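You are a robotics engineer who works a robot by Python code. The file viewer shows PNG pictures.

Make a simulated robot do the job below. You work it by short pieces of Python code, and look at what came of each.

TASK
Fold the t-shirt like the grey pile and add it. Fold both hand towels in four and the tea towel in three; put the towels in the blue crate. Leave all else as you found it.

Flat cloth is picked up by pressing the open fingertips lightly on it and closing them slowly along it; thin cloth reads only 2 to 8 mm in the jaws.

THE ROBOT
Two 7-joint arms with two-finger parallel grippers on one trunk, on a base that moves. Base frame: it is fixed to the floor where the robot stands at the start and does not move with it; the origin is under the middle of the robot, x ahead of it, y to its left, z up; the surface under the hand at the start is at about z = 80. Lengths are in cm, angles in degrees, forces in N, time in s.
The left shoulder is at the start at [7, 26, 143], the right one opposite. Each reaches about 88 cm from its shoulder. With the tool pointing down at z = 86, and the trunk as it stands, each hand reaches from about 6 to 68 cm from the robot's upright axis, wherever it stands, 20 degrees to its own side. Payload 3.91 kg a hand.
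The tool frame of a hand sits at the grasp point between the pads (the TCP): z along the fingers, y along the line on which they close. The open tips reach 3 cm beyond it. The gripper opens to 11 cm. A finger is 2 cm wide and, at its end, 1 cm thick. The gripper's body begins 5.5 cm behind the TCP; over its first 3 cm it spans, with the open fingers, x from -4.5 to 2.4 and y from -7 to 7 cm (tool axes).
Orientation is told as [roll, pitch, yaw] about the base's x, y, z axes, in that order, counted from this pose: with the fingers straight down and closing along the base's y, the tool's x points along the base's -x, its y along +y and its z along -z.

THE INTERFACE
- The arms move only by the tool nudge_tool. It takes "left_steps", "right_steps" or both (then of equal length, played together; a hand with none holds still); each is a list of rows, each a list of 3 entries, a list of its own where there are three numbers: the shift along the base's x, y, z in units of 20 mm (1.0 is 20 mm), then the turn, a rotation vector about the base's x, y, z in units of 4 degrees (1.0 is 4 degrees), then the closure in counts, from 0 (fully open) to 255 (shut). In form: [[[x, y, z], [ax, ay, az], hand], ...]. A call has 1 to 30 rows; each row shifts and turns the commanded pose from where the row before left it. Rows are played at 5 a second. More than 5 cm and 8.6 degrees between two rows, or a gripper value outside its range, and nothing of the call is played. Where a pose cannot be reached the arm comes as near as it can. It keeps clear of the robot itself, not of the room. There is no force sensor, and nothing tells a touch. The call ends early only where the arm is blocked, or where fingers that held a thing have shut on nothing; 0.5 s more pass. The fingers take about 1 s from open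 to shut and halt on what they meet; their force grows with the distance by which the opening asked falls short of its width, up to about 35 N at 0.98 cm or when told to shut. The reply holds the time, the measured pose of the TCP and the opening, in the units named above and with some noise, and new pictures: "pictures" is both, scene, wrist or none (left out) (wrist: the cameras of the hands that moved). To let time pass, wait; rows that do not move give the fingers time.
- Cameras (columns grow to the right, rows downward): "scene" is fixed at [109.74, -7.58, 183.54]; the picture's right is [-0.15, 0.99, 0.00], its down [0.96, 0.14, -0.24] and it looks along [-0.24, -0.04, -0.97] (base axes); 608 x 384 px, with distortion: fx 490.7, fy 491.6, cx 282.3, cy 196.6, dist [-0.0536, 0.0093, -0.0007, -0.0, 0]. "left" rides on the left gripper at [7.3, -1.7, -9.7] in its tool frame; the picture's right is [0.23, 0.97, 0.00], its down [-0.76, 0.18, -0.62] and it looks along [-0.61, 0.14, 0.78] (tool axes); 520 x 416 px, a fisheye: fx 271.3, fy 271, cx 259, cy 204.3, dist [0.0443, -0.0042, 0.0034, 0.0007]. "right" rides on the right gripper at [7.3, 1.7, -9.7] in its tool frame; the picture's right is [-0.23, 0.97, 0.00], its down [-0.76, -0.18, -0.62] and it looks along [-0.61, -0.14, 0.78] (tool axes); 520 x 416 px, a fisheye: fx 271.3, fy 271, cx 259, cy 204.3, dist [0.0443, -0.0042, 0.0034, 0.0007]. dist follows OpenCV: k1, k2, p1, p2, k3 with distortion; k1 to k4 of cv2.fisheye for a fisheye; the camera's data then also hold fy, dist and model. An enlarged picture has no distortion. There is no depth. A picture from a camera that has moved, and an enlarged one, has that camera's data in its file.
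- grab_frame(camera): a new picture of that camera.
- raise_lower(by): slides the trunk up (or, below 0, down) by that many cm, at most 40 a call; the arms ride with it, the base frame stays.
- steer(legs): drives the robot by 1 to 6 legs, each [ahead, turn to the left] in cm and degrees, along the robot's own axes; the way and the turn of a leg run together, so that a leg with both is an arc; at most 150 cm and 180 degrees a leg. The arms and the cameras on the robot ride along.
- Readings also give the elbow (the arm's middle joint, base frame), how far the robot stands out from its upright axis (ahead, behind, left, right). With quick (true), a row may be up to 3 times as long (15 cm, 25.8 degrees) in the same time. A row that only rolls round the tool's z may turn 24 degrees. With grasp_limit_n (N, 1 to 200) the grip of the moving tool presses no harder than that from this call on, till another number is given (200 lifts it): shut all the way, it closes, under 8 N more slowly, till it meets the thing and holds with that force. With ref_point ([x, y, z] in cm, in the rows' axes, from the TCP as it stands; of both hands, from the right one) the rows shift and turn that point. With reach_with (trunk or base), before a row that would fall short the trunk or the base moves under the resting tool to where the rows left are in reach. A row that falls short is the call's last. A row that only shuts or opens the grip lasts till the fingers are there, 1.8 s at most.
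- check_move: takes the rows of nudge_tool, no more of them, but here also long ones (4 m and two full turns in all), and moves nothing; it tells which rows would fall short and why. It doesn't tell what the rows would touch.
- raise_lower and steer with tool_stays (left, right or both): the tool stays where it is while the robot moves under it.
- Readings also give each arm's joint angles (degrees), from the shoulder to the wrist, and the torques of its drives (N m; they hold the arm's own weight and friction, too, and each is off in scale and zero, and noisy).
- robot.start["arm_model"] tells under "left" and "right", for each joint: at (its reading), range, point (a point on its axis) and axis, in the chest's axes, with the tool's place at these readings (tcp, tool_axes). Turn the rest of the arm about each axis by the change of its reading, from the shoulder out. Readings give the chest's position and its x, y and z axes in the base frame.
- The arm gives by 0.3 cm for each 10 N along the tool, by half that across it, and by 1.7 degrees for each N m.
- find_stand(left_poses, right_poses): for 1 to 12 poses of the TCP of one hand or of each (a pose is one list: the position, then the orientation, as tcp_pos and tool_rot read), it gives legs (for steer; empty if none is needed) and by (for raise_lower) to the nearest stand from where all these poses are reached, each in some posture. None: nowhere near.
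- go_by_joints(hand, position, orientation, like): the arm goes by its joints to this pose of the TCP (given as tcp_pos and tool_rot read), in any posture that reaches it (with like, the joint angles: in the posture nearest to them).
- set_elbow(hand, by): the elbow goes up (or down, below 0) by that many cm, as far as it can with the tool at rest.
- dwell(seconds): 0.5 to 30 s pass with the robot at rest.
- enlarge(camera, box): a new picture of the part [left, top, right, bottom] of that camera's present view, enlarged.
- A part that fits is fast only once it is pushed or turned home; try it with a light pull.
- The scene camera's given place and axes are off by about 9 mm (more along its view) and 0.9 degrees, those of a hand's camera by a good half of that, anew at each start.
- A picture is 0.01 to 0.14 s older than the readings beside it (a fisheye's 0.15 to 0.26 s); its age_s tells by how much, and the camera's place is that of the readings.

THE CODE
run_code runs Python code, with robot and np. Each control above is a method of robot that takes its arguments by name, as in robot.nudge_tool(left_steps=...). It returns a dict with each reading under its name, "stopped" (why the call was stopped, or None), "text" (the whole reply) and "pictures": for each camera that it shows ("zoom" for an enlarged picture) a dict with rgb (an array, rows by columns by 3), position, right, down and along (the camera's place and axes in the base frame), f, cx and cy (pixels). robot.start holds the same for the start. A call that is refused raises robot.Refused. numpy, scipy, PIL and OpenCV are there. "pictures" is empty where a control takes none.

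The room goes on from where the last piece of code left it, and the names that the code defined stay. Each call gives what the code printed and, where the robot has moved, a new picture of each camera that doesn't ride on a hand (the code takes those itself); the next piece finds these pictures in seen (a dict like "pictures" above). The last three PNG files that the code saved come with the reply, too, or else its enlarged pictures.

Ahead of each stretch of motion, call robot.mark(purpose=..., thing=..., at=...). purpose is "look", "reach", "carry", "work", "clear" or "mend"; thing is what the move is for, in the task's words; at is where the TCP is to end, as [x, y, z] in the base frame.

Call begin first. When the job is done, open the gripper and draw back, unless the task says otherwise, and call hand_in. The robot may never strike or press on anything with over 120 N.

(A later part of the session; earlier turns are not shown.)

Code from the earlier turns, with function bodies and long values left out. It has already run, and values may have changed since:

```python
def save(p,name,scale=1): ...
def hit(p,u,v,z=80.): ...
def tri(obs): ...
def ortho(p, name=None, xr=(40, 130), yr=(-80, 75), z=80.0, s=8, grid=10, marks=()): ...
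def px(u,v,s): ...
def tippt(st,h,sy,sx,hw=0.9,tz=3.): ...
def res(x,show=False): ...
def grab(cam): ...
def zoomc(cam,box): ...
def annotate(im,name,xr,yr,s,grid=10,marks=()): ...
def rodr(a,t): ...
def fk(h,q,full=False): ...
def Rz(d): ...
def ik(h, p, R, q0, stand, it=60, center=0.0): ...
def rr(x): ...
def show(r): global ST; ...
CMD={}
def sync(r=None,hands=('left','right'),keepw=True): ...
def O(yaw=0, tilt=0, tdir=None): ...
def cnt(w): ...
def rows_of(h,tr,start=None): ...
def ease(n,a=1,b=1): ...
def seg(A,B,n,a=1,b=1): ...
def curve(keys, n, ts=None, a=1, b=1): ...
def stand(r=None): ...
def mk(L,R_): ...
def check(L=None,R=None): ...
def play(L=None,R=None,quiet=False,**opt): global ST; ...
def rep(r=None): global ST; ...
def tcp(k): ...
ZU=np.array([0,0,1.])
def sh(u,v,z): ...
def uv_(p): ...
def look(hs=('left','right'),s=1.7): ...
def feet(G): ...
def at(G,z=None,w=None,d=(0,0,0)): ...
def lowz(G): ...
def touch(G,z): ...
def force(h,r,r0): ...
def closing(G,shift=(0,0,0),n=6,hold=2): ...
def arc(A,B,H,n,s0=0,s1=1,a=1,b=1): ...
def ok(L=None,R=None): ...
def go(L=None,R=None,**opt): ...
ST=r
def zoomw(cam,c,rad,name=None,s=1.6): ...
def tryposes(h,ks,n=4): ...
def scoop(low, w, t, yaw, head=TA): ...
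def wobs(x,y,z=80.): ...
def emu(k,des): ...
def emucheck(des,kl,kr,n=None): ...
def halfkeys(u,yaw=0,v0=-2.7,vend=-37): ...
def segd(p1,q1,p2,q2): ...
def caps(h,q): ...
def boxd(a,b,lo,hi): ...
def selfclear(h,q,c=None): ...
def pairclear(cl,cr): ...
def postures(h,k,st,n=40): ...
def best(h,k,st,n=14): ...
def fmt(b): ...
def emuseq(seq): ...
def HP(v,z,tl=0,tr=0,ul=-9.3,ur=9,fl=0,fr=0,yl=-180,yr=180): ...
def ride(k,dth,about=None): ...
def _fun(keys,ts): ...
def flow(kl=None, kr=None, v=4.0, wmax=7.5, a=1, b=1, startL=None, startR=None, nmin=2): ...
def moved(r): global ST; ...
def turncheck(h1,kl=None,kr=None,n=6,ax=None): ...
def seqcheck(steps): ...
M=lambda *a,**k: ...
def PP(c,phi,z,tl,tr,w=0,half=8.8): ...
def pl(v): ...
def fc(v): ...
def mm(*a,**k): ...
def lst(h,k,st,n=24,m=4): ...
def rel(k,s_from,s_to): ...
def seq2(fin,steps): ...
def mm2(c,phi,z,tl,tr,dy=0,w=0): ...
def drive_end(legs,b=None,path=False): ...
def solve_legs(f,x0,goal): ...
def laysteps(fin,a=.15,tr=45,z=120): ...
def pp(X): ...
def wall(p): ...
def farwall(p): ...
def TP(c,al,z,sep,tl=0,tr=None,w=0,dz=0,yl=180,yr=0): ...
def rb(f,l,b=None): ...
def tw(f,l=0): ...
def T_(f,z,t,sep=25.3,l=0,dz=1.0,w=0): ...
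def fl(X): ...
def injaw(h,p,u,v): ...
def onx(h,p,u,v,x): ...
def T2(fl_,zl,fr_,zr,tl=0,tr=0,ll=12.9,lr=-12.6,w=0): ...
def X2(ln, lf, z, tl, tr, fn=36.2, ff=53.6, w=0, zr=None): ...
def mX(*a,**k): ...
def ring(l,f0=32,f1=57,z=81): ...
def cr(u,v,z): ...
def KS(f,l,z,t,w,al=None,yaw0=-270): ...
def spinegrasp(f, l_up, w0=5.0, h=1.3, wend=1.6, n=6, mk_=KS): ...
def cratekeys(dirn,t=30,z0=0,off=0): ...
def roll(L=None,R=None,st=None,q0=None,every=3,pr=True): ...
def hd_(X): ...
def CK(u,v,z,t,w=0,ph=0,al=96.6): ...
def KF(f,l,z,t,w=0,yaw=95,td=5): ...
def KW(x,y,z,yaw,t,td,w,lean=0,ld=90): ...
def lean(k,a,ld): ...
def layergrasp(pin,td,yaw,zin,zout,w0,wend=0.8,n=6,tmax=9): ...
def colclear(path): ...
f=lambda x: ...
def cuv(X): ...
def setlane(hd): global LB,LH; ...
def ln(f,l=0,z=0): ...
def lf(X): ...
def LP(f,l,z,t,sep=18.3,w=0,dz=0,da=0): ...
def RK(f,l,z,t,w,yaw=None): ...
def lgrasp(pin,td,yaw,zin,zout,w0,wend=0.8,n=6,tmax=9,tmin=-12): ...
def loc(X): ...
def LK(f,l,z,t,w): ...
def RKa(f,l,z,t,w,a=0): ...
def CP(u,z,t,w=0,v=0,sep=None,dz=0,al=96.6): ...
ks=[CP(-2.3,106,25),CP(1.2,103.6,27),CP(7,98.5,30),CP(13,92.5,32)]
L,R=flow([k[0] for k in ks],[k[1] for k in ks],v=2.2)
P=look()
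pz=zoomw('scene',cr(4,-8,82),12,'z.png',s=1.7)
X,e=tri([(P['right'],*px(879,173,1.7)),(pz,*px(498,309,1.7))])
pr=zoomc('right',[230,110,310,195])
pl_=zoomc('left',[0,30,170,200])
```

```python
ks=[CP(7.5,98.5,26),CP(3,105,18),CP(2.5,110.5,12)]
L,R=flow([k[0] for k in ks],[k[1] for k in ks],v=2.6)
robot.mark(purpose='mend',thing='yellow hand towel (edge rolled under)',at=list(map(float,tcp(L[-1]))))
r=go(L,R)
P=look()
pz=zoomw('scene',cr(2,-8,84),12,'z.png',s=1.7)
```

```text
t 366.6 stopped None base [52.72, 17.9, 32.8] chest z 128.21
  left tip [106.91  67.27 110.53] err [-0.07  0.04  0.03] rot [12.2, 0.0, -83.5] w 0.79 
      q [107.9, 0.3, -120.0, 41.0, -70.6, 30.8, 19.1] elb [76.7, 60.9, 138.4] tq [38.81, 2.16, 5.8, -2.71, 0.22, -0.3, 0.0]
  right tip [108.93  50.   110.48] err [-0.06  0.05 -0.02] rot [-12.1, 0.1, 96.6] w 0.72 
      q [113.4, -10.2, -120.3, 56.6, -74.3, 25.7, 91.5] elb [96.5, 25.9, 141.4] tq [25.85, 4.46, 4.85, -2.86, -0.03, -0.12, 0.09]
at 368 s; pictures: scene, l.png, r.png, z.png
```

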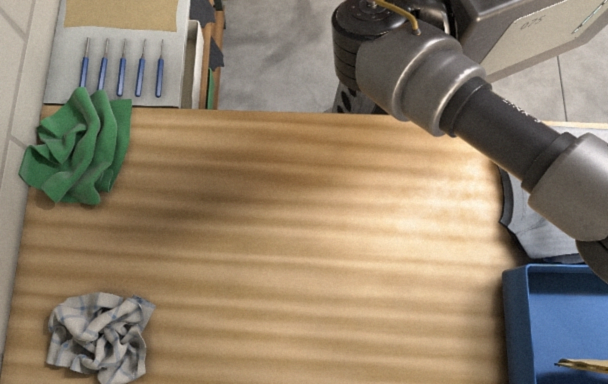

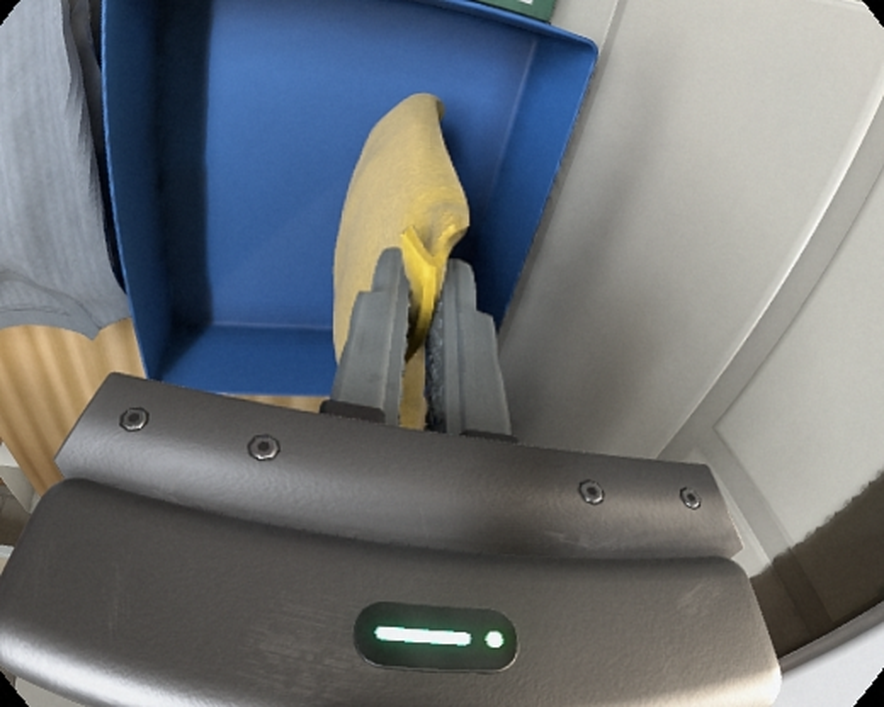

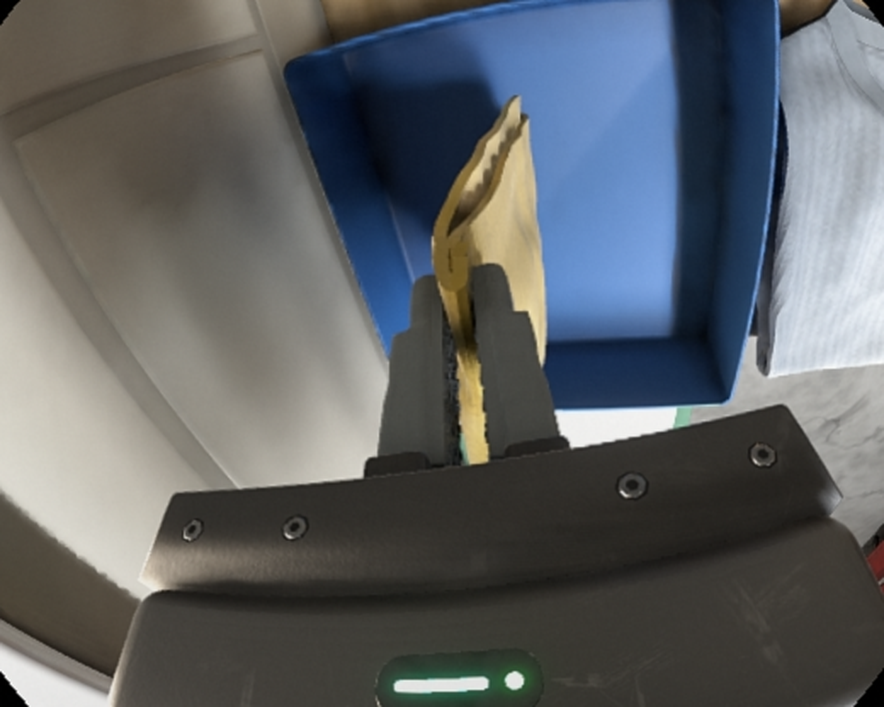

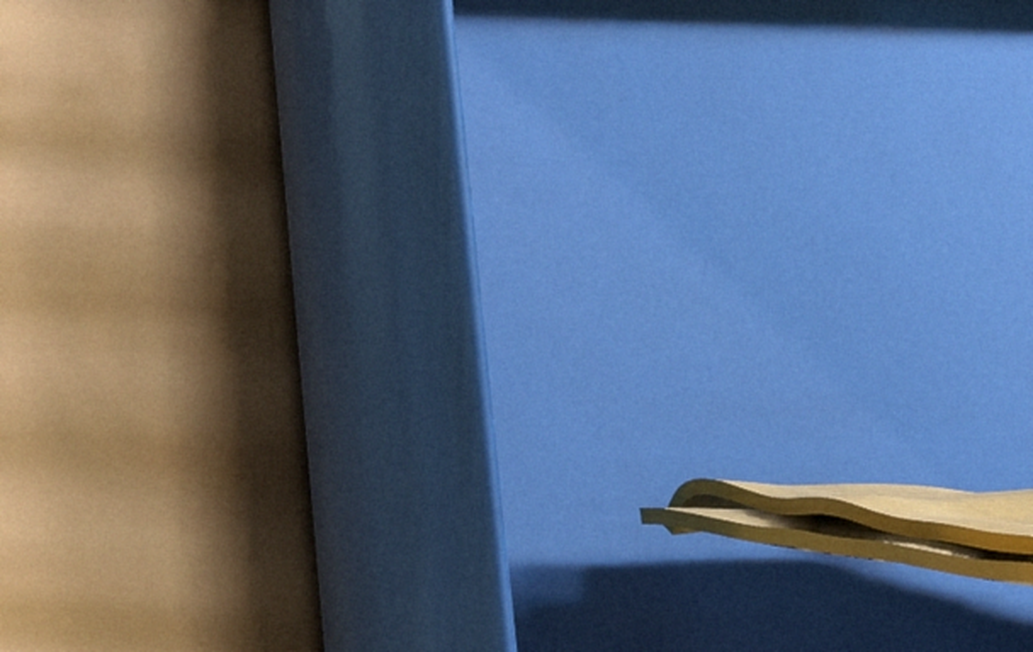

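```python
ks=[CP(1,106.5,10,dz=1.2),CP(-2,102.5,9,dz=1.4),CP(-7,97.3,7,dz=1.5),CP(-11.3,92.3,5,dz=1.5)]
L,R=flow([k[0] for k in ks],[k[1] for k in ks],v=2.2)
robot.mark(purpose='work',thing='yellow hand towel (fold in four, in the blue crate)',at=list(map(float,tcp(L[-1]))))
r=go(L,R)
P=look()
pz=zoomw('scene',cr(-2,-8,82),13,'z.png',s=1.7)
```

```text
t 370.6 stopped None base [52.72, 17.9, 32.8] chest z 128.2
  left tip [93.16 65.67 91.52] err [-0.11  0.03 -0.03] rot [5.0, -0.1, -83.6] w 0.79 
      q [93.6, 20.7, -113.5, 81.9, -64.3, 3.5, 36.1] elb [69.5, 72.0, 129.3] tq [35.08, 0.15, 10.51, -0.74, 0.02, -0.11, -0.06]
  right tip [95.16 48.51 93.06] err [-0.12  0.15  0.01] rot [-5.1, 0.1, 96.5] w 0.72 
      q [96.4, -9.8, -114.2, 77.8, -68.7, 6.8, 114.1] elb [98.5, 27.0, 131.1] tq [23.65, 2.0, 5.89, -0.31, 0.09, 0.07, 0.16]
at 371 s; pictures: scene, l.png, r.png, z.png
```

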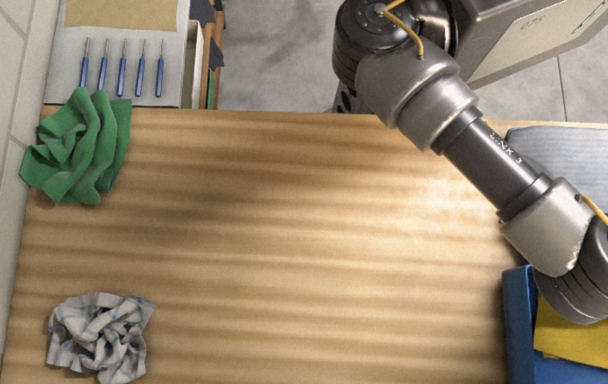

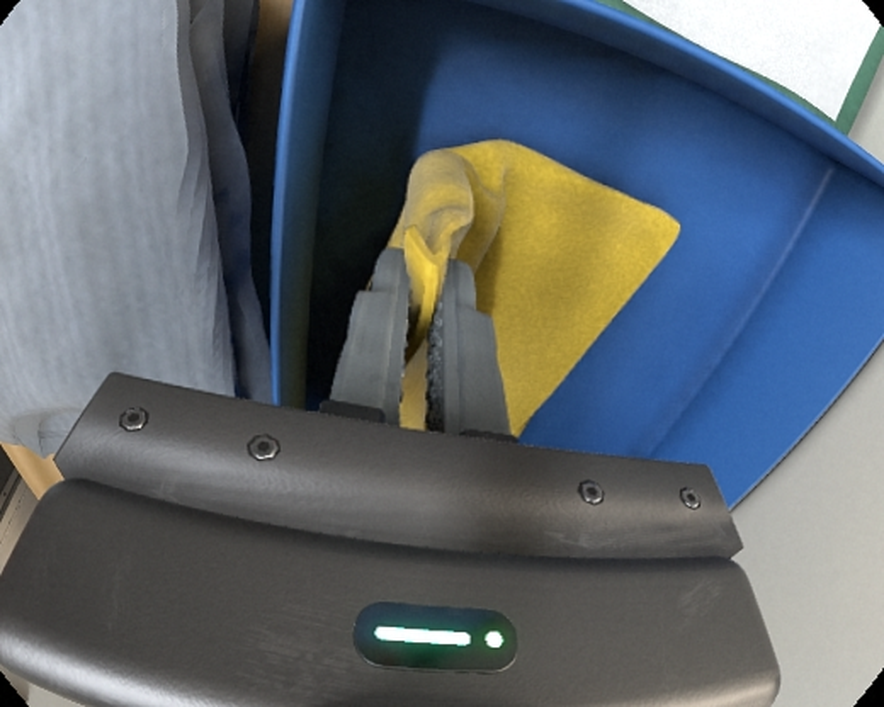

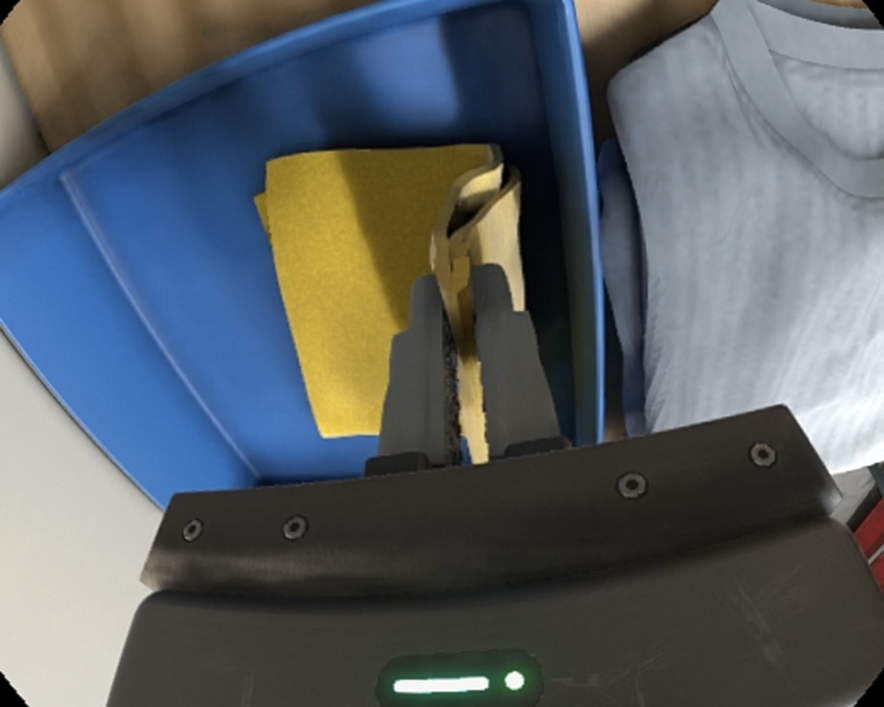

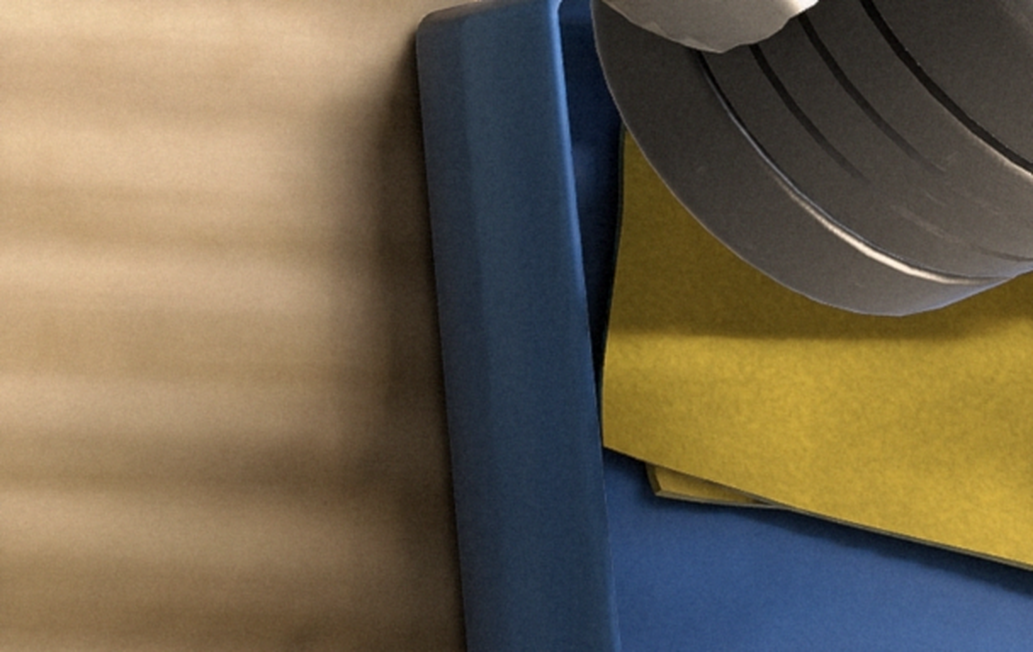

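```python
for n,a,b in [('L2',(266,160),(604,445)),('L1',(255,197),(656,494))]:
    X,e=tri([(P['right'],*px(*a,1.7)),(pz,*px(*b,1.7))]); print(n,cuv(X),np.round(e,2))
X,e=tri([(P['right'],*px(321,438,1.7)),(P['left'],*px(679,228,1.7))]); print('closed',cuv(X),np.round(e,2))
print('left side',cuv(hit(P['left'],*px(505,140,1.7),81)),'right side',cuv(hit(P['right'],*px(400,148,1.7),80.9)),cuv(hit(P['right'],*px(490,145,1.7),81.2)))
print(cuv(CMD['left'][0]),cuv(CMD['right'][0]))
```

```text
L2 [ -0.2 -12.5  81.3] [0.02 0.02]
L1 [  1.5 -10.6  81.1] [0.07 0.07]
closed [ 4.9  9.9 82. ] [0.27 0.27]
left side [-7.1 11.8 81. ] right side [ -7.8 -11.1  80.9] [-12.6 -10.3  81.2]
[-11.3   8.7  91.6] [-11.3  -8.7  93. ]
at 371 s; pictures: none, as the robot has not moved
```

```python
def CH(ul,vl,ur,vr,z,t,a=-10,w=0,zr=None):
    al=96.6+a
    return (cr(ul,vl,z),O(al+180,t,al-90),w),(cr(ur,vr,zr or z),O(al,t,al-90),w)
ks=[CH(-6.8,9.2,-8,-8.1,88.2,8,-6,zr=89),CH(-3.2,8.9,-4.9,-8.3,84.8,12,zr=85),CH(-2.0,8.7,-3.8,-8.45,83.2,13)]
L,R=flow([k[0] for k in ks],[k[1] for k in ks],v=1.8)
r=go(L,R)
P=look()
```

```text
t 373.8 stopped None base [52.72, 17.9, 32.8] chest z 128.31
  left tip [102.38  66.73  83.21] err [-0.13  0.01  0.01] rot [12.9, 0.1, -93.3] w 0.79 
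      q [83.2, 8.9, -119.4, 52.3, -48.5, 9.2, 15.0] elb [74.3, 66.2, 122.3] tq [37.59, 0.06, 7.64, -1.21, 0.54, -0.25, -0.09]
  right tip [102.66  49.52  83.2 ] err [-0.03  0.05 -0.  ] rot [-13.0, 0.1, 86.5] w 0.72 
      q [84.1, -15.3, -124.7, 53.1, -63.8, 2.1, 109.4] elb [95.7, 29.1, 122.9] tq [25.93, -0.21, 4.92, -0.89, -0.01, -0.11, 0.14]
at 374 s; pictures: scene, l.png, r.png
```

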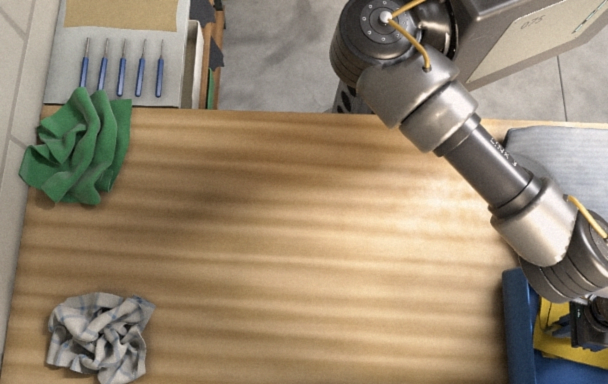

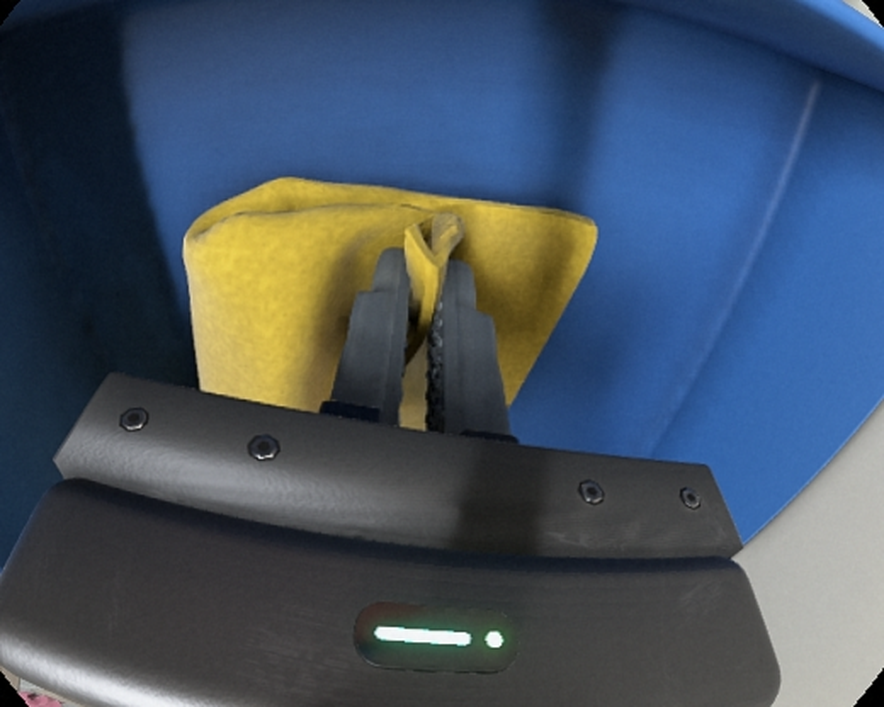

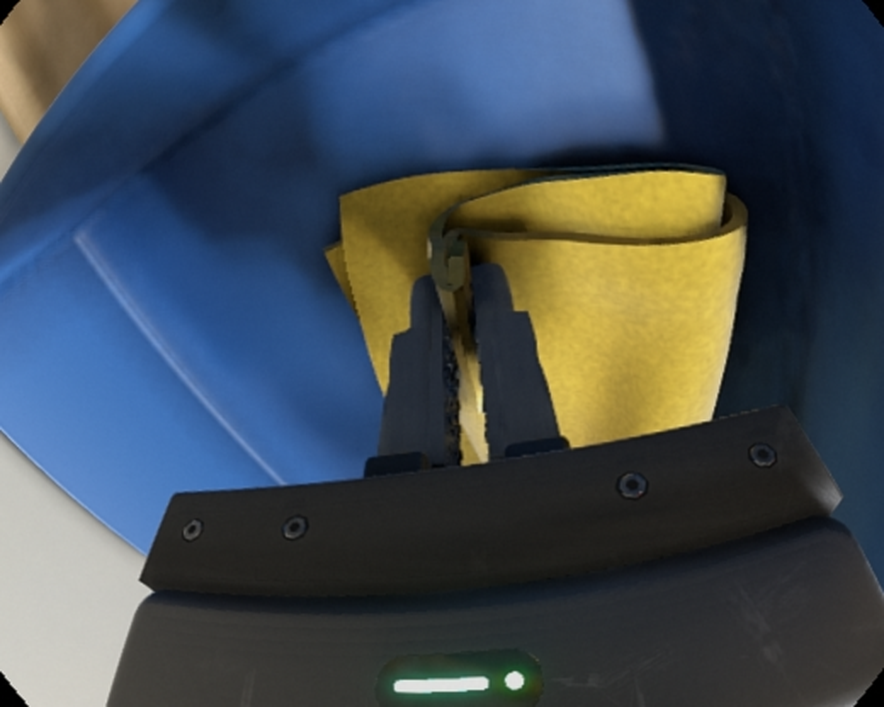

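```python
for n,h,uv,z in [('L fold','left',(184,243),81.7),('L corner','left',(597,228),81.6),('R fold outer','right',(747,215),81.6),('R fold inner','right',(726,176),81.5),('R L2','right',(340,196),81.2),('R L1','right',(325,248),81.0)]:
    print(n,cuv(hit(P[h],*px(*uv,1.7),z)))
```

```text
L fold [-9.9 10.1 81.7]
L corner [ 5.1  9.7 81.6]
R fold outer [-13.2  -8.3  81.6]
R fold inner [-12.7  -9.7  81.5]
R L2 [ -0.3 -12.4  81.2]
R L1 [  1.6 -10.7  81. ]
at 374 s; pictures: none, as the robot has not moved
```

```python
k1=CH(-0.5,8.45,-3.8,-8.45,83.0,13)
L,R=flow([k1[0]],[k1[1]],v=1.2)
def adv(s,z,w,t=13): return CH(-0.5+s*.985,8.45-s*.174,-3.8+s*.985,-8.45-s*.174,z,t,w=w)
ks=[adv(1.1,83.2,2.6),adv(3.5,83.1,3.0),adv(6.8,83.2,3.0,15),adv(7.5,87,3.0,16),adv(5,95,3.0,16)]
L2,R2=flow([k[0] for k in ks],[k[1] for k in ks],v=1.7,startL=L[-1],startR=R[-1])
robot.mark(purpose='clear',thing='yellow hand towel',at=list(map(float,tcp(L2[-1]))))
r=go(L+L2,R+R2)
P=look()
pz=zoomw('scene',cr(-4,-8,82),13,'z.png',s=1.7)
```

```text
CHECK: left hand would fall short: row 8, 9 (row 8: joint 3 at its end (1 is at the shoulder); short by 1.1 cm and 0.0 degrees; another posture of the arm reaches the last pose; with reach_with the robot looks for a place from which the rows are in reach)
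Traceback (most recent call last):
  File "code177", line 7, in <module>
    r=go(L+L2,R+R2)
  File "code22", line 14, in go
    if not ok(L,R): raise RuntimeError('not in reach, nothing moved')
                    ^^^^^^^^^^^^^^^^^^^^^^^^^^^^^^^^^^^^^^^^^^^^^^^^^
RuntimeError: not in reach, nothing moved
at 374 s; pictures: scene
```

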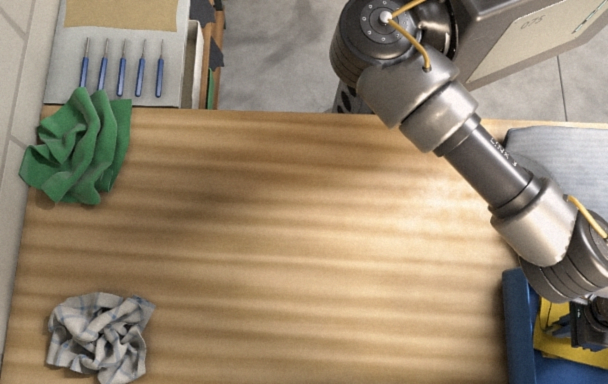

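```python
ks=[adv(1.1,83.2,2.6,14),adv(3.5,83.2,3.0,17),adv(6.6,83.4,3.0,21),adv(7.0,87,3.0,21),adv(4,95,3.0,18)]
L2,R2=flow([k[0] for k in ks],[k[1] for k in ks],v=1.7,startL=L[-1],startR=R[-1])
robot.mark(purpose='clear',thing='yellow hand towel',at=list(map(float,tcp(L2[-1]))))
r=go(L+L2,R+R2)
P=look()
pz=zoomw('scene',cr(-4,-8,82),13,'z.png',s=1.7)
```

```text
t 377.4 stopped None base [52.72, 17.9, 32.8] chest z 127.85
  left tip [107.92  66.39  94.92] err [-0.11 -0.01 -0.08] rot [18.2, 0.2, -93.3] w 3.0 
      q [93.8, 7.2, -116.7, 52.1, -52.6, 14.1, 16.8] elb [75.5, 65.5, 129.0] tq [39.0, -0.28, 8.08, -1.41, 0.66, -0.25, -0.03]
  right tip [106.69  49.31  94.97] err [-0.01  0.08 -0.03] rot [-18.0, 0.1, 86.6] w 2.93 
      q [95.6, -10.9, -115.2, 60.3, -75.3, 0.5, 108.0] elb [98.0, 27.5, 130.1] tq [27.63, 1.1, 5.81, -0.08, -0.16, -0.14, 0.0]
at 377 s; pictures: scene, l.png, r.png, z.png
```

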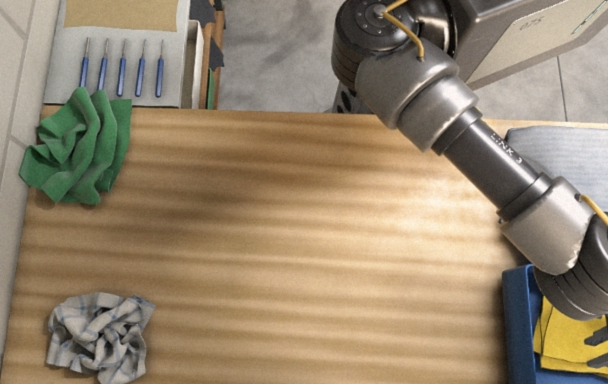

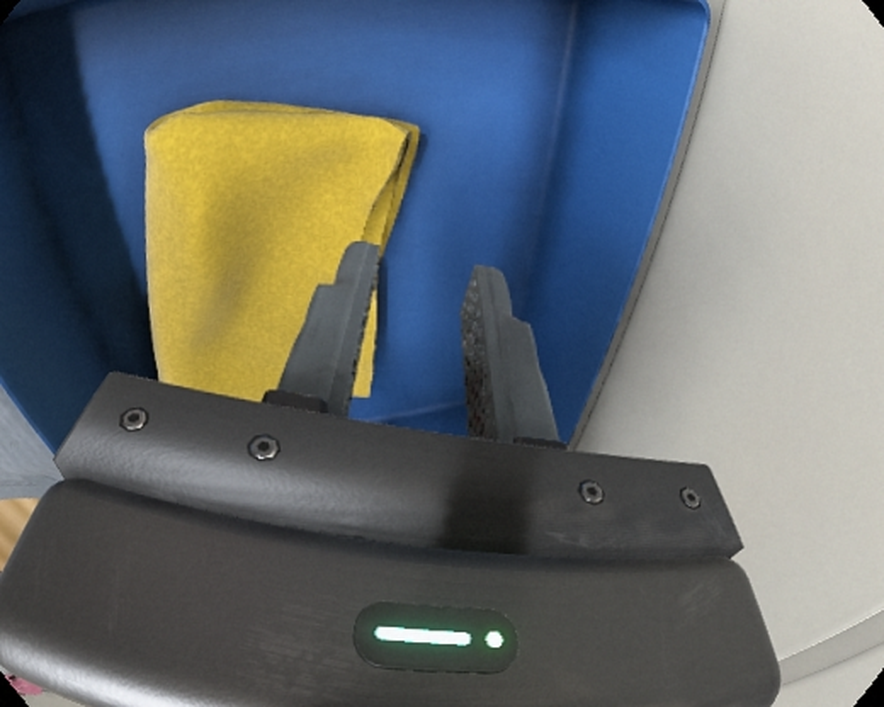

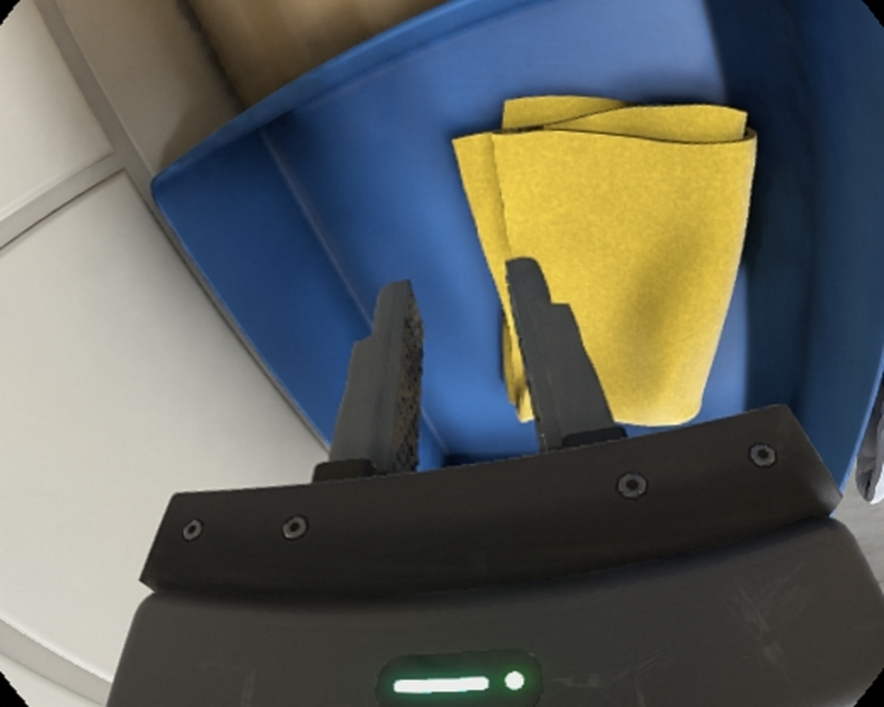

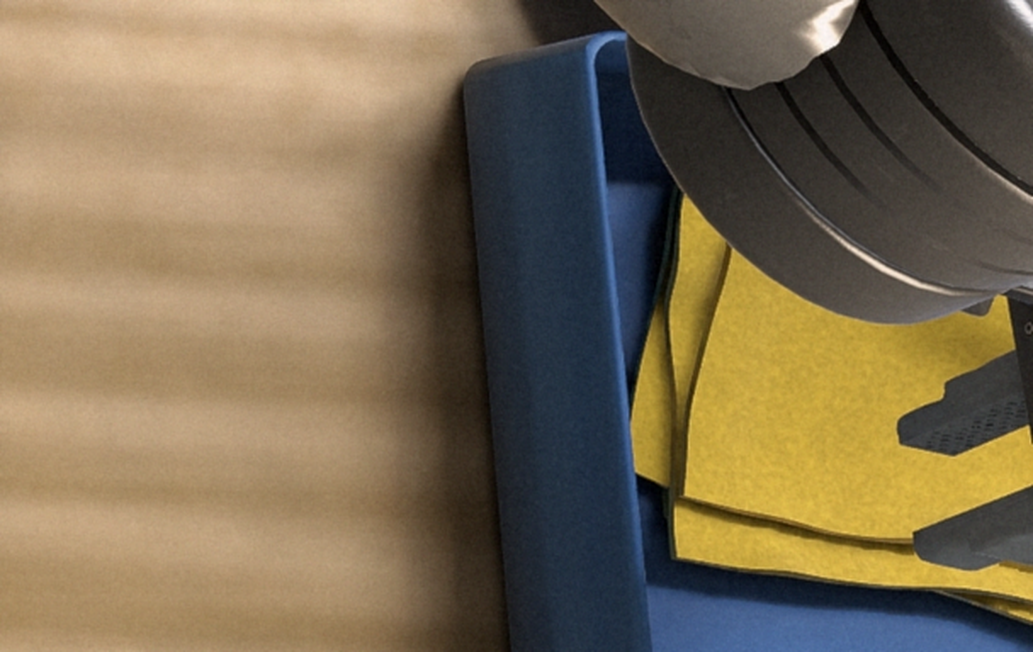

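```python
for n,a,b in [('top',(493,134),(683,497)),('second',(453,139),(675,556)),('third',(504,100),(635,472))]:
    X,e=tri([(P['right'],*px(*a,1.7)),(pz,*px(*b,1.7))]); print(n,cuv(X),np.round(e,2))
for n,h,uv,z in [('closed top','left',(408,126),82.2),('closed low','left',(419,126),81.5),('fold L','left',(146,132),81.7),('fold R','right',(756,135),81.7)]: print(n,cuv(hit(P[h],*px(*uv,1.7),z)))
pg=zoomw('scene',np.array([77,-53,82.]),12,'g.png',s=2.0)
pg2=zoomw('scene',np.array([85,-49,82.]),5,'g2.png',s=1.8)
```

```text
top [  1.  -11.5  82.8] [0.03 0.03]
second [  3.3 -11.9  82.5] [0.06 0.06]
third [  0.1 -12.9  81.9] [0.04 0.04]
closed top [ 6.1  9.5 82.2]
closed low [ 7.   9.3 81.5]
fold L [-7.9 10.6 81.7]
fold R [-12.3  -8.2  81.7]
at 377 s; pictures: g.png, g2.png
```

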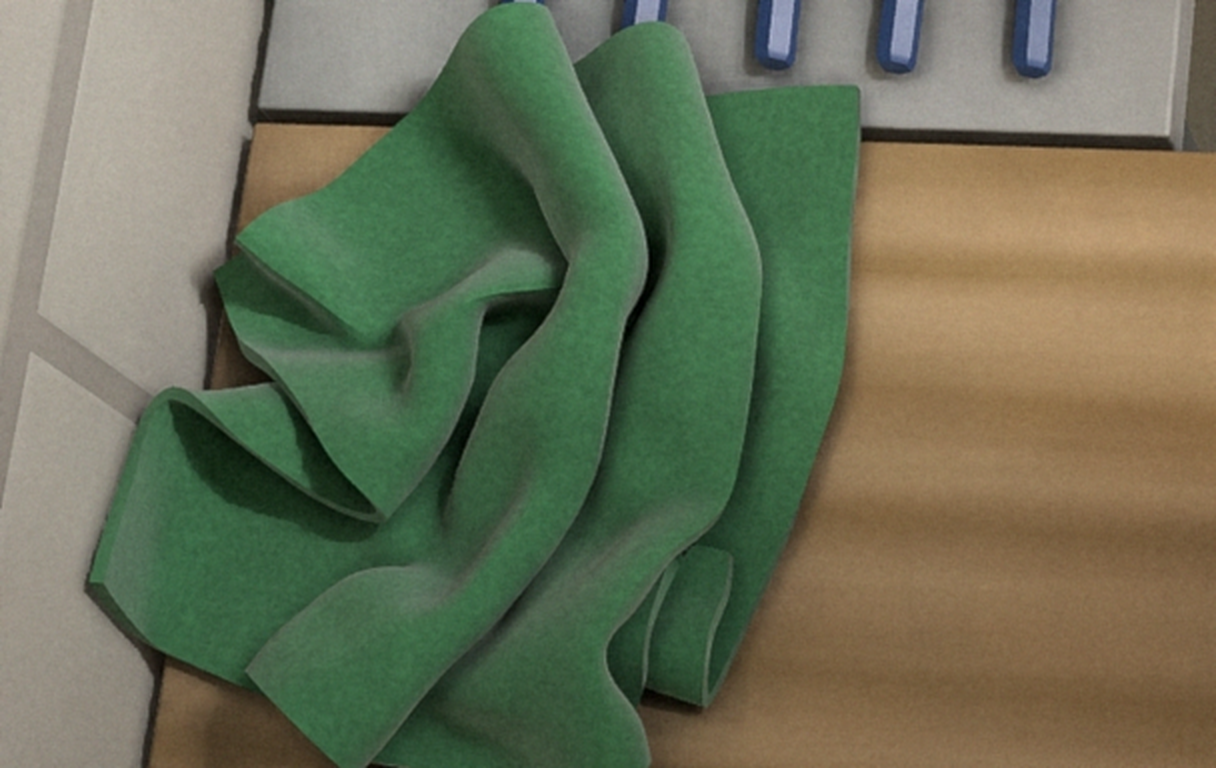

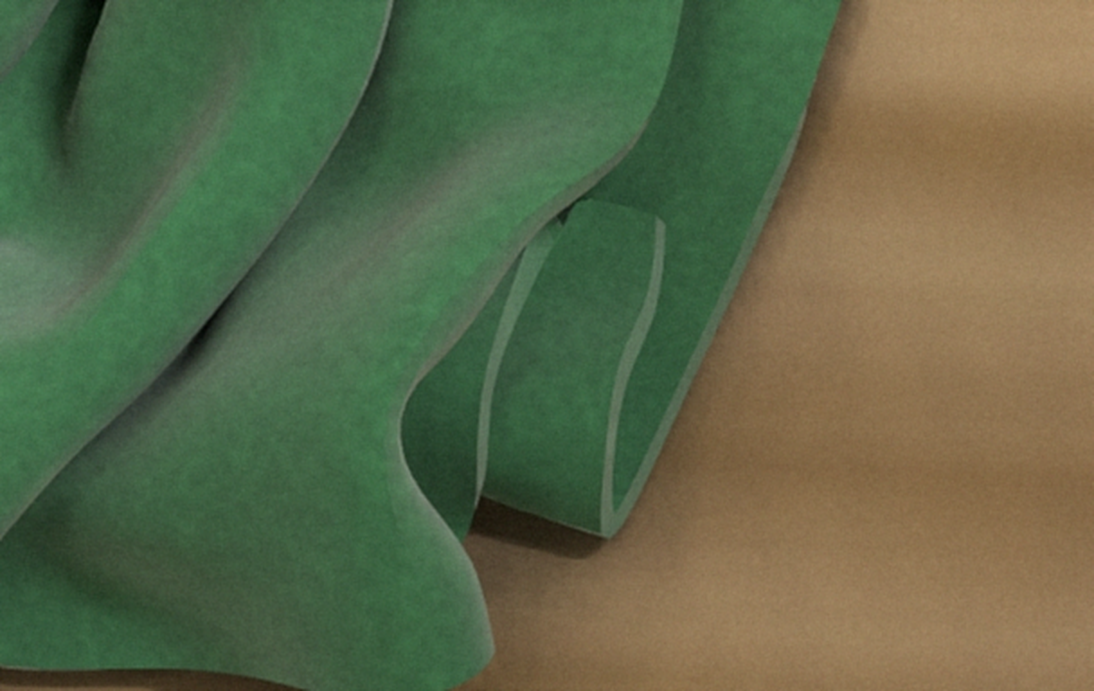

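```python
pg=zoomw('scene',np.array([67,-49,80.5]),5,'g2.png',s=1.6)
ortho(pg,'go.png',xr=(61,75),yr=(-56,-43),z=80.4,s=60,grid=1)
b0=ST['robot x, y, heading']; HD=-31
def relpose(f,l,z,yaw,t,td,w,b=None):
    b=b or ST['robot x, y, heading']; return (rb(f,l,b)+ZU*z,O(b[2]+yaw,t,b[2]+td),w)
WL=relpose(42,18,99,270,8,0,4.5); WR=relpose(47,-39,96,128,8,20,5.5)
kl=[relpose(58,13,99,250,14,-15,4),WL]; kr=[relpose(56,-14,99,85,14,-15,4.5),WR]
L,R=flow(kl,kr,v=4); print(len(L),ok(L,R)); q=roll(L,R,every=5)
s0=stand(); s1=(s0[0],s0[1],HD,s0[3]); s2=(s0[0],s0[1],HD,142.5); d=HD-b0[2]
WL1,WR1=ride(WL,d),ride(WR,d); print(WL1[0],WR1[0])
G1=KW(69,-49,80.2,101,0,11,5.5)
up=lambda k,dz:at(k,d=(0,0,dz))
seq=[(s0,WL,WR),(s1,WL1,WR1),(s1,WL1,at(G1,85)),(s1,WL1,G1),(s1,WL1,KW(72,-45,100,105,5,11,0)),(s2,up(WL1,14.5),KW(72,-45,114.5,105,5,11,0)),(s2,WL1,KW(85,-25,125,170,10,-30,0)),(s2,WL1,KW(92,-12,125,240,10,-30,0))]
print(emuseq(seq)); print(colclear(drive_end([[0,d]],path=True)))
```

```text
13 True
4 pair 12.0 l elb [69, 71, 133] q [100, 20, -107, 96, -68, -4, 55] sc 5.9 e 0.0 r elb [107, 14, 136] q [104, 14, -112, 100, -72, -4, 91] sc 5.1 e 0.0 wall 78.1
9 pair 34.2 l elb [66, 74, 134] q [101, 25, -105, 125, -77, -7, 93] sc 6.6 e 0.0 r elb [109, -7, 135] q [107, 46, -119, 118, -66, -6, 44] sc 7.9 e 0.0 wall 57.2
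12 pair 44.6 l elb [66, 74, 134] q [102, 27, -105, 133, -78, -7, 105] sc 6.8 e 0.0 r elb [107, -15, 133] q [108, 58, -123, 116, -64, -4, 17] sc 7.5 e 0.0 wall 49.6
worst pair 2.8 wall 49.6
[97.99171198 11.69741227 99.        ] [ 72.92037821 -39.73631425  96.        ]
every row is in reach
5.336342181359363
at 377 s; pictures: scene, g2.png, go.png
```

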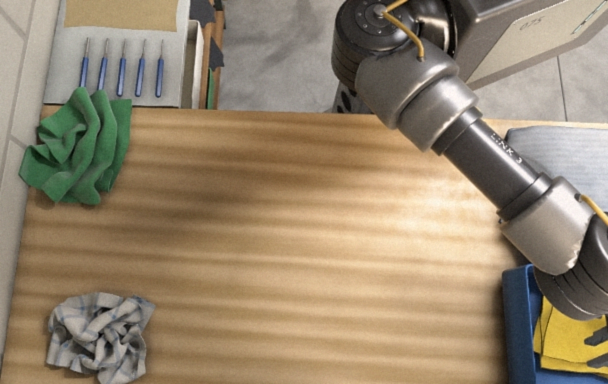

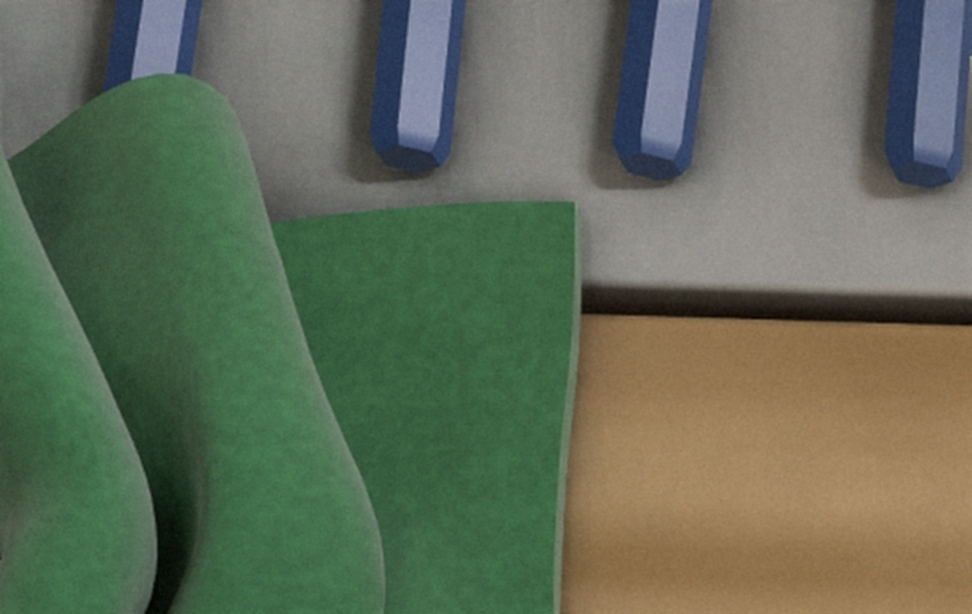

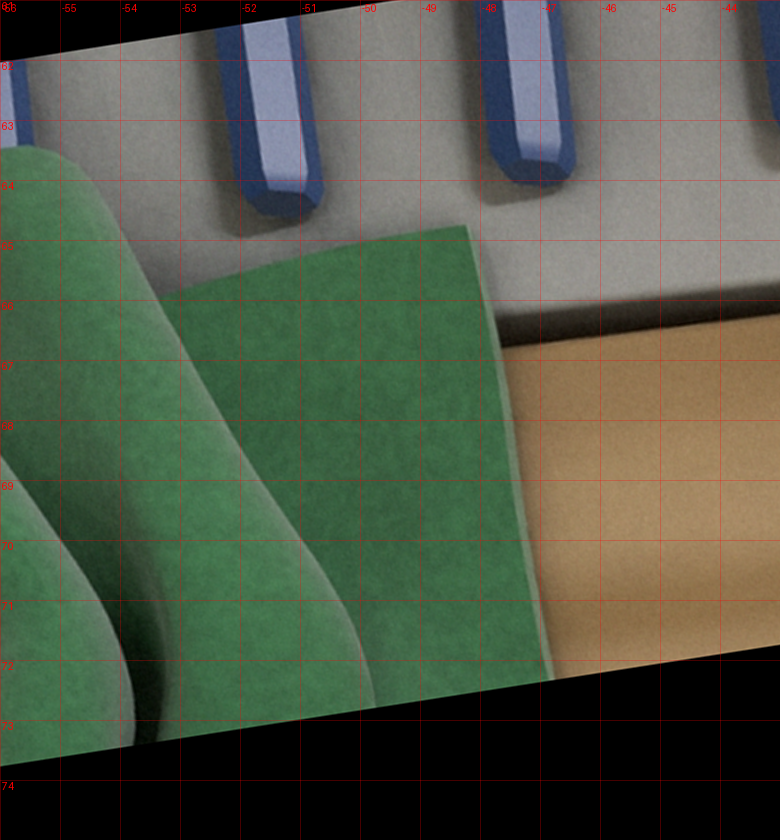

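```python
robot.mark(purpose='reach',thing='green hand towel',at=[68.4,-49.0,87.5])
r=go(L,R)
r=moved(robot.steer(legs=[[0,HD-b0[2]]]))
G1=KW(68.4,-49.1,80.15,100,0,10,4.3)
_,R=flow(None,[at(G1,90,d=(1,3,0)),at(G1,85.5)],v=3)
r=go(None,R)
P=look(('right',))
pr=zoomw('right',np.array([67,-49,80.5]),6,'r2.png',s=1.8)
```

```text
t 381.1 stopped None base [52.72, 17.9, 32.8] chest z 128.22
  left tip [78.22 55.82 99.02] err [-0.05  0.04  0.02] rot [8.2, 0.0, -57.5] w 4.51 
      q [106.9, 25.4, -113.7, 133.3, -69.9, -7.7, 105.0] elb [66.1, 73.4, 137.3] tq [26.01, -1.41, 9.3, -0.28, 0.02, -0.24, -0.04]
  right tip [113.29  10.68  95.97] err [-0.06  0.11 -0.03] rot [-7.7, 2.6, 160.6] w 5.33 
      q [106.4, 57.8, -121.1, 115.9, -64.3, -4.3, 17.2] elb [107.4, -14.5, 133.0] tq [18.53, -3.17, 7.2, 0.8, 0.45, -0.04, 0.11]
t 384.7 stopped None base [52.81, 17.53, -32.8] chest z 128.22
  left tip [97.83 10.64 98.99] err [0. 0. 0.] rot [8.2, 0.0, -122.4] w 4.51 
      q [106.8, 25.3, -113.7, 133.4, -70.0, -7.8, 105.1] elb [108.7, 29.0, 137.2] tq [27.13, -0.45, 9.17, 0.2, -0.09, -0.29, -0.03]
  right tip [ 71.88 -40.23  96.  ] err [0. 0. 0.] rot [-7.7, 2.6, 95.7] w 5.33 
      q [106.4, 57.9, -121.0, 115.9, -64.4, -4.3, 17.2] elb [46.6, -45.6, 133.0] tq [17.44, -3.54, 7.89, 0.69, 0.42, -0.01, -0.01]
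t 386.6 stopped None base [52.81, 17.53, -32.8] chest z 128.21
  left tip [97.86 10.68 98.97] err [ 0.03  0.04 -0.02] rot [8.2, 0.0, -122.4] w 4.51 
      q [106.8, 25.3, -113.7, 133.4, -70.0, -7.8, 105.1] elb [108.7, 29.0, 137.2] tq [26.44, -1.12, 9.26, -0.05, -0.04, -0.27, -0.05]
  right tip [ 68.45 -49.07  85.52] err [0.05 0.03 0.02] rot [-0.2, 0.0, 100.0] w 4.32 
      q [91.9, 55.6, -123.0, 88.7, -58.4, 1.8, -9.1] elb [48.5, -45.7, 127.3] tq [19.54, 0.81, 6.83, 0.72, 0.2, -0.05, 0.11]
at 387 s; pictures: scene, r.png, r2.png
```

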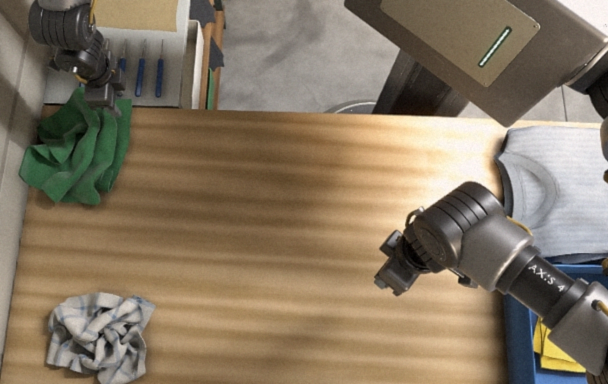

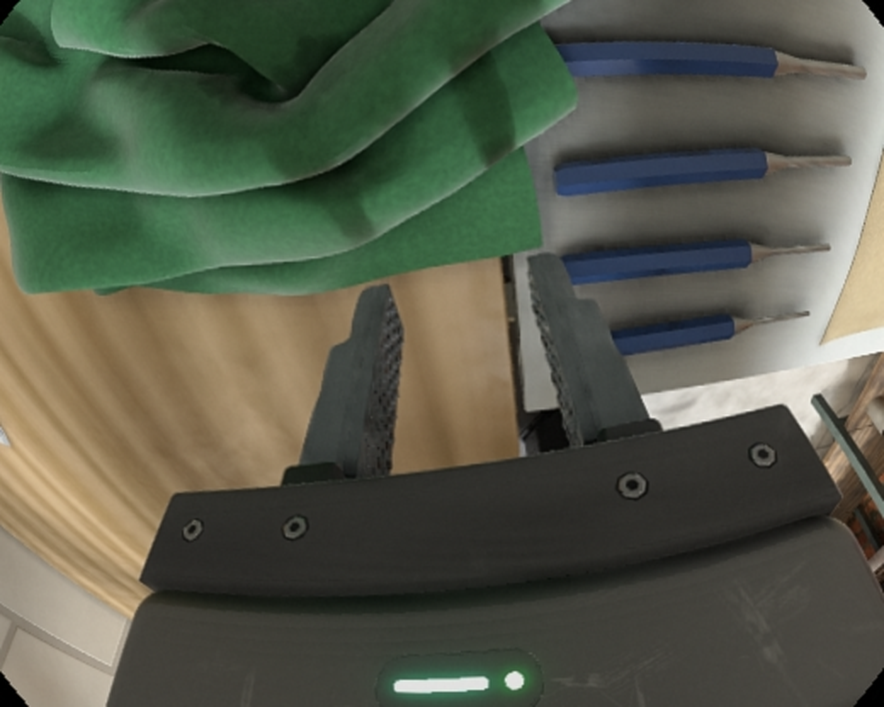

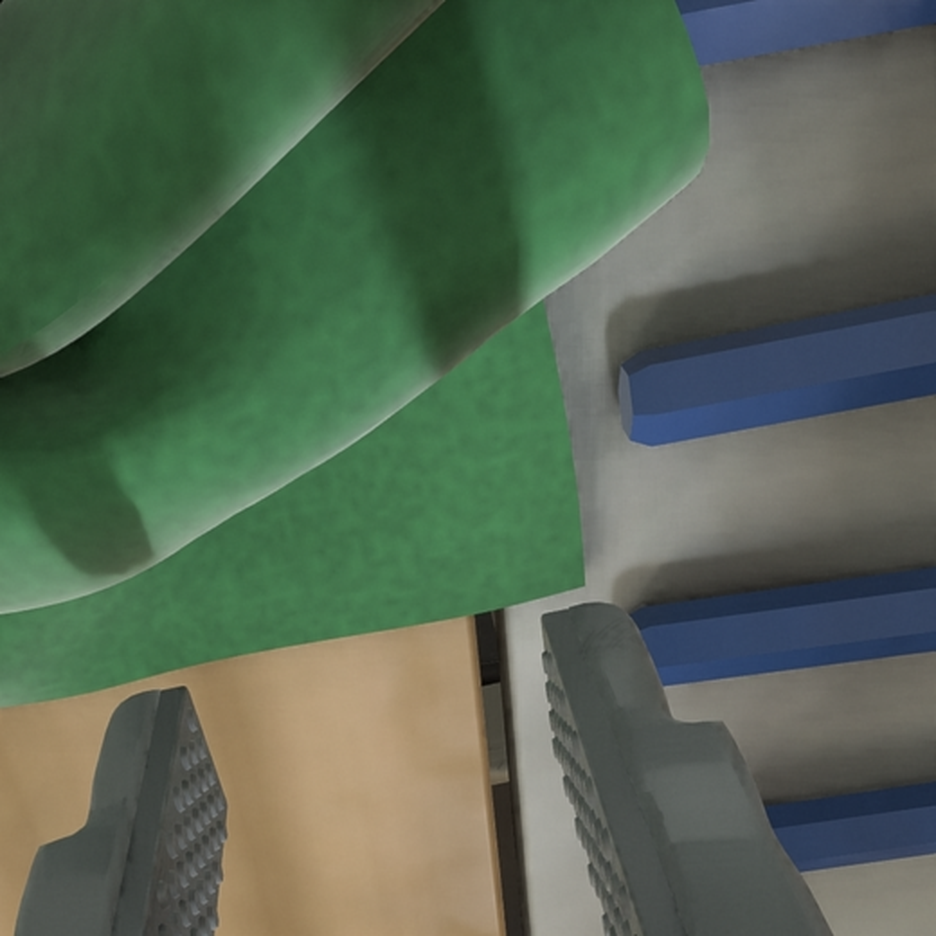

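```python
print('corner',tri([(pr,*px(585,585,1.8)),(pg,*px(575,202,1.6))]))
print('edge x table',tri([(pr,*px(474,616,1.8)),(pg,*px(582,314,1.6))]))
print('handle3',tri([(pr,*px(622,395,1.8)),(pg,*px(410,160,1.6))]))
ortho(pr,'go.png',xr=(61,75),yr=(-56,-43),z=80.3,s=60,grid=1,marks=[np.r_[x[:2],80.3] for x in feet(G1)])
```

```text
corner (array([ 64.7963337 , -48.24998341,  80.38514247]), [np.float64(0.05247367173165329), np.float64(0.05247367173164924)])
edge x table (array([ 66.67572882, -47.71192739,  80.19218954]), [np.float64(0.042098109536593556), np.float64(0.04209810953658693)])
handle3 (array([ 64.48828151, -51.28353249,  80.37970826]), [np.float64(0.0822294607965303), np.float64(0.08222946079651706)])
at 387 s; pictures: go.png
```

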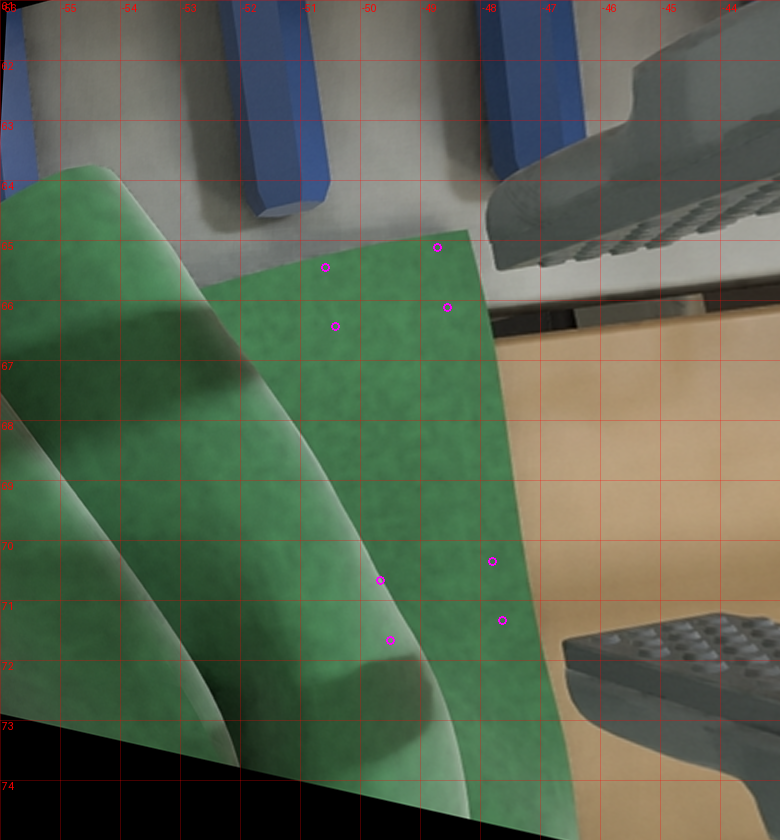

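```python
ps=grab('scene'); ortho(ps,'o.png',xr=(45,135),yr=(-80,85),s=7)
pr=look(('right',))['right']
print(CMD['right'],CMD['left']); print(G1)
ortho(pr,'ro.png',xr=(58,96),yr=(-72,-36),z=80.4,s=25,grid=2,marks=feet(G1))
```

```text
(array([ 68.4, -49.1,  85.5]), array([[ 0.17364818, -0.98480775,  0.        ],
       [-0.98480775, -0.17364818, -0.        ],
       [ 0.        ,  0.        , -1.        ]]), 4.3) (array([97.83127678, 10.64072679, 98.99067131]), array([[ 5.35826795e-01,  8.35695712e-01,  1.20425592e-01],
       [ 8.44327926e-01, -5.30348626e-01, -7.64244044e-02],
       [ 6.93889390e-18,  1.42628934e-01, -9.89776231e-01]]), 4.5)
(array([ 68.4 , -49.1 ,  80.15]), array([[ 0.17364818, -0.98480775,  0.        ],
       [-0.98480775, -0.17364818,  0.        ],
       [ 0.        ,  0.        , -1.        ]]), 4.3)
at 387 s; pictures: o.png, r.png, ro.png
```

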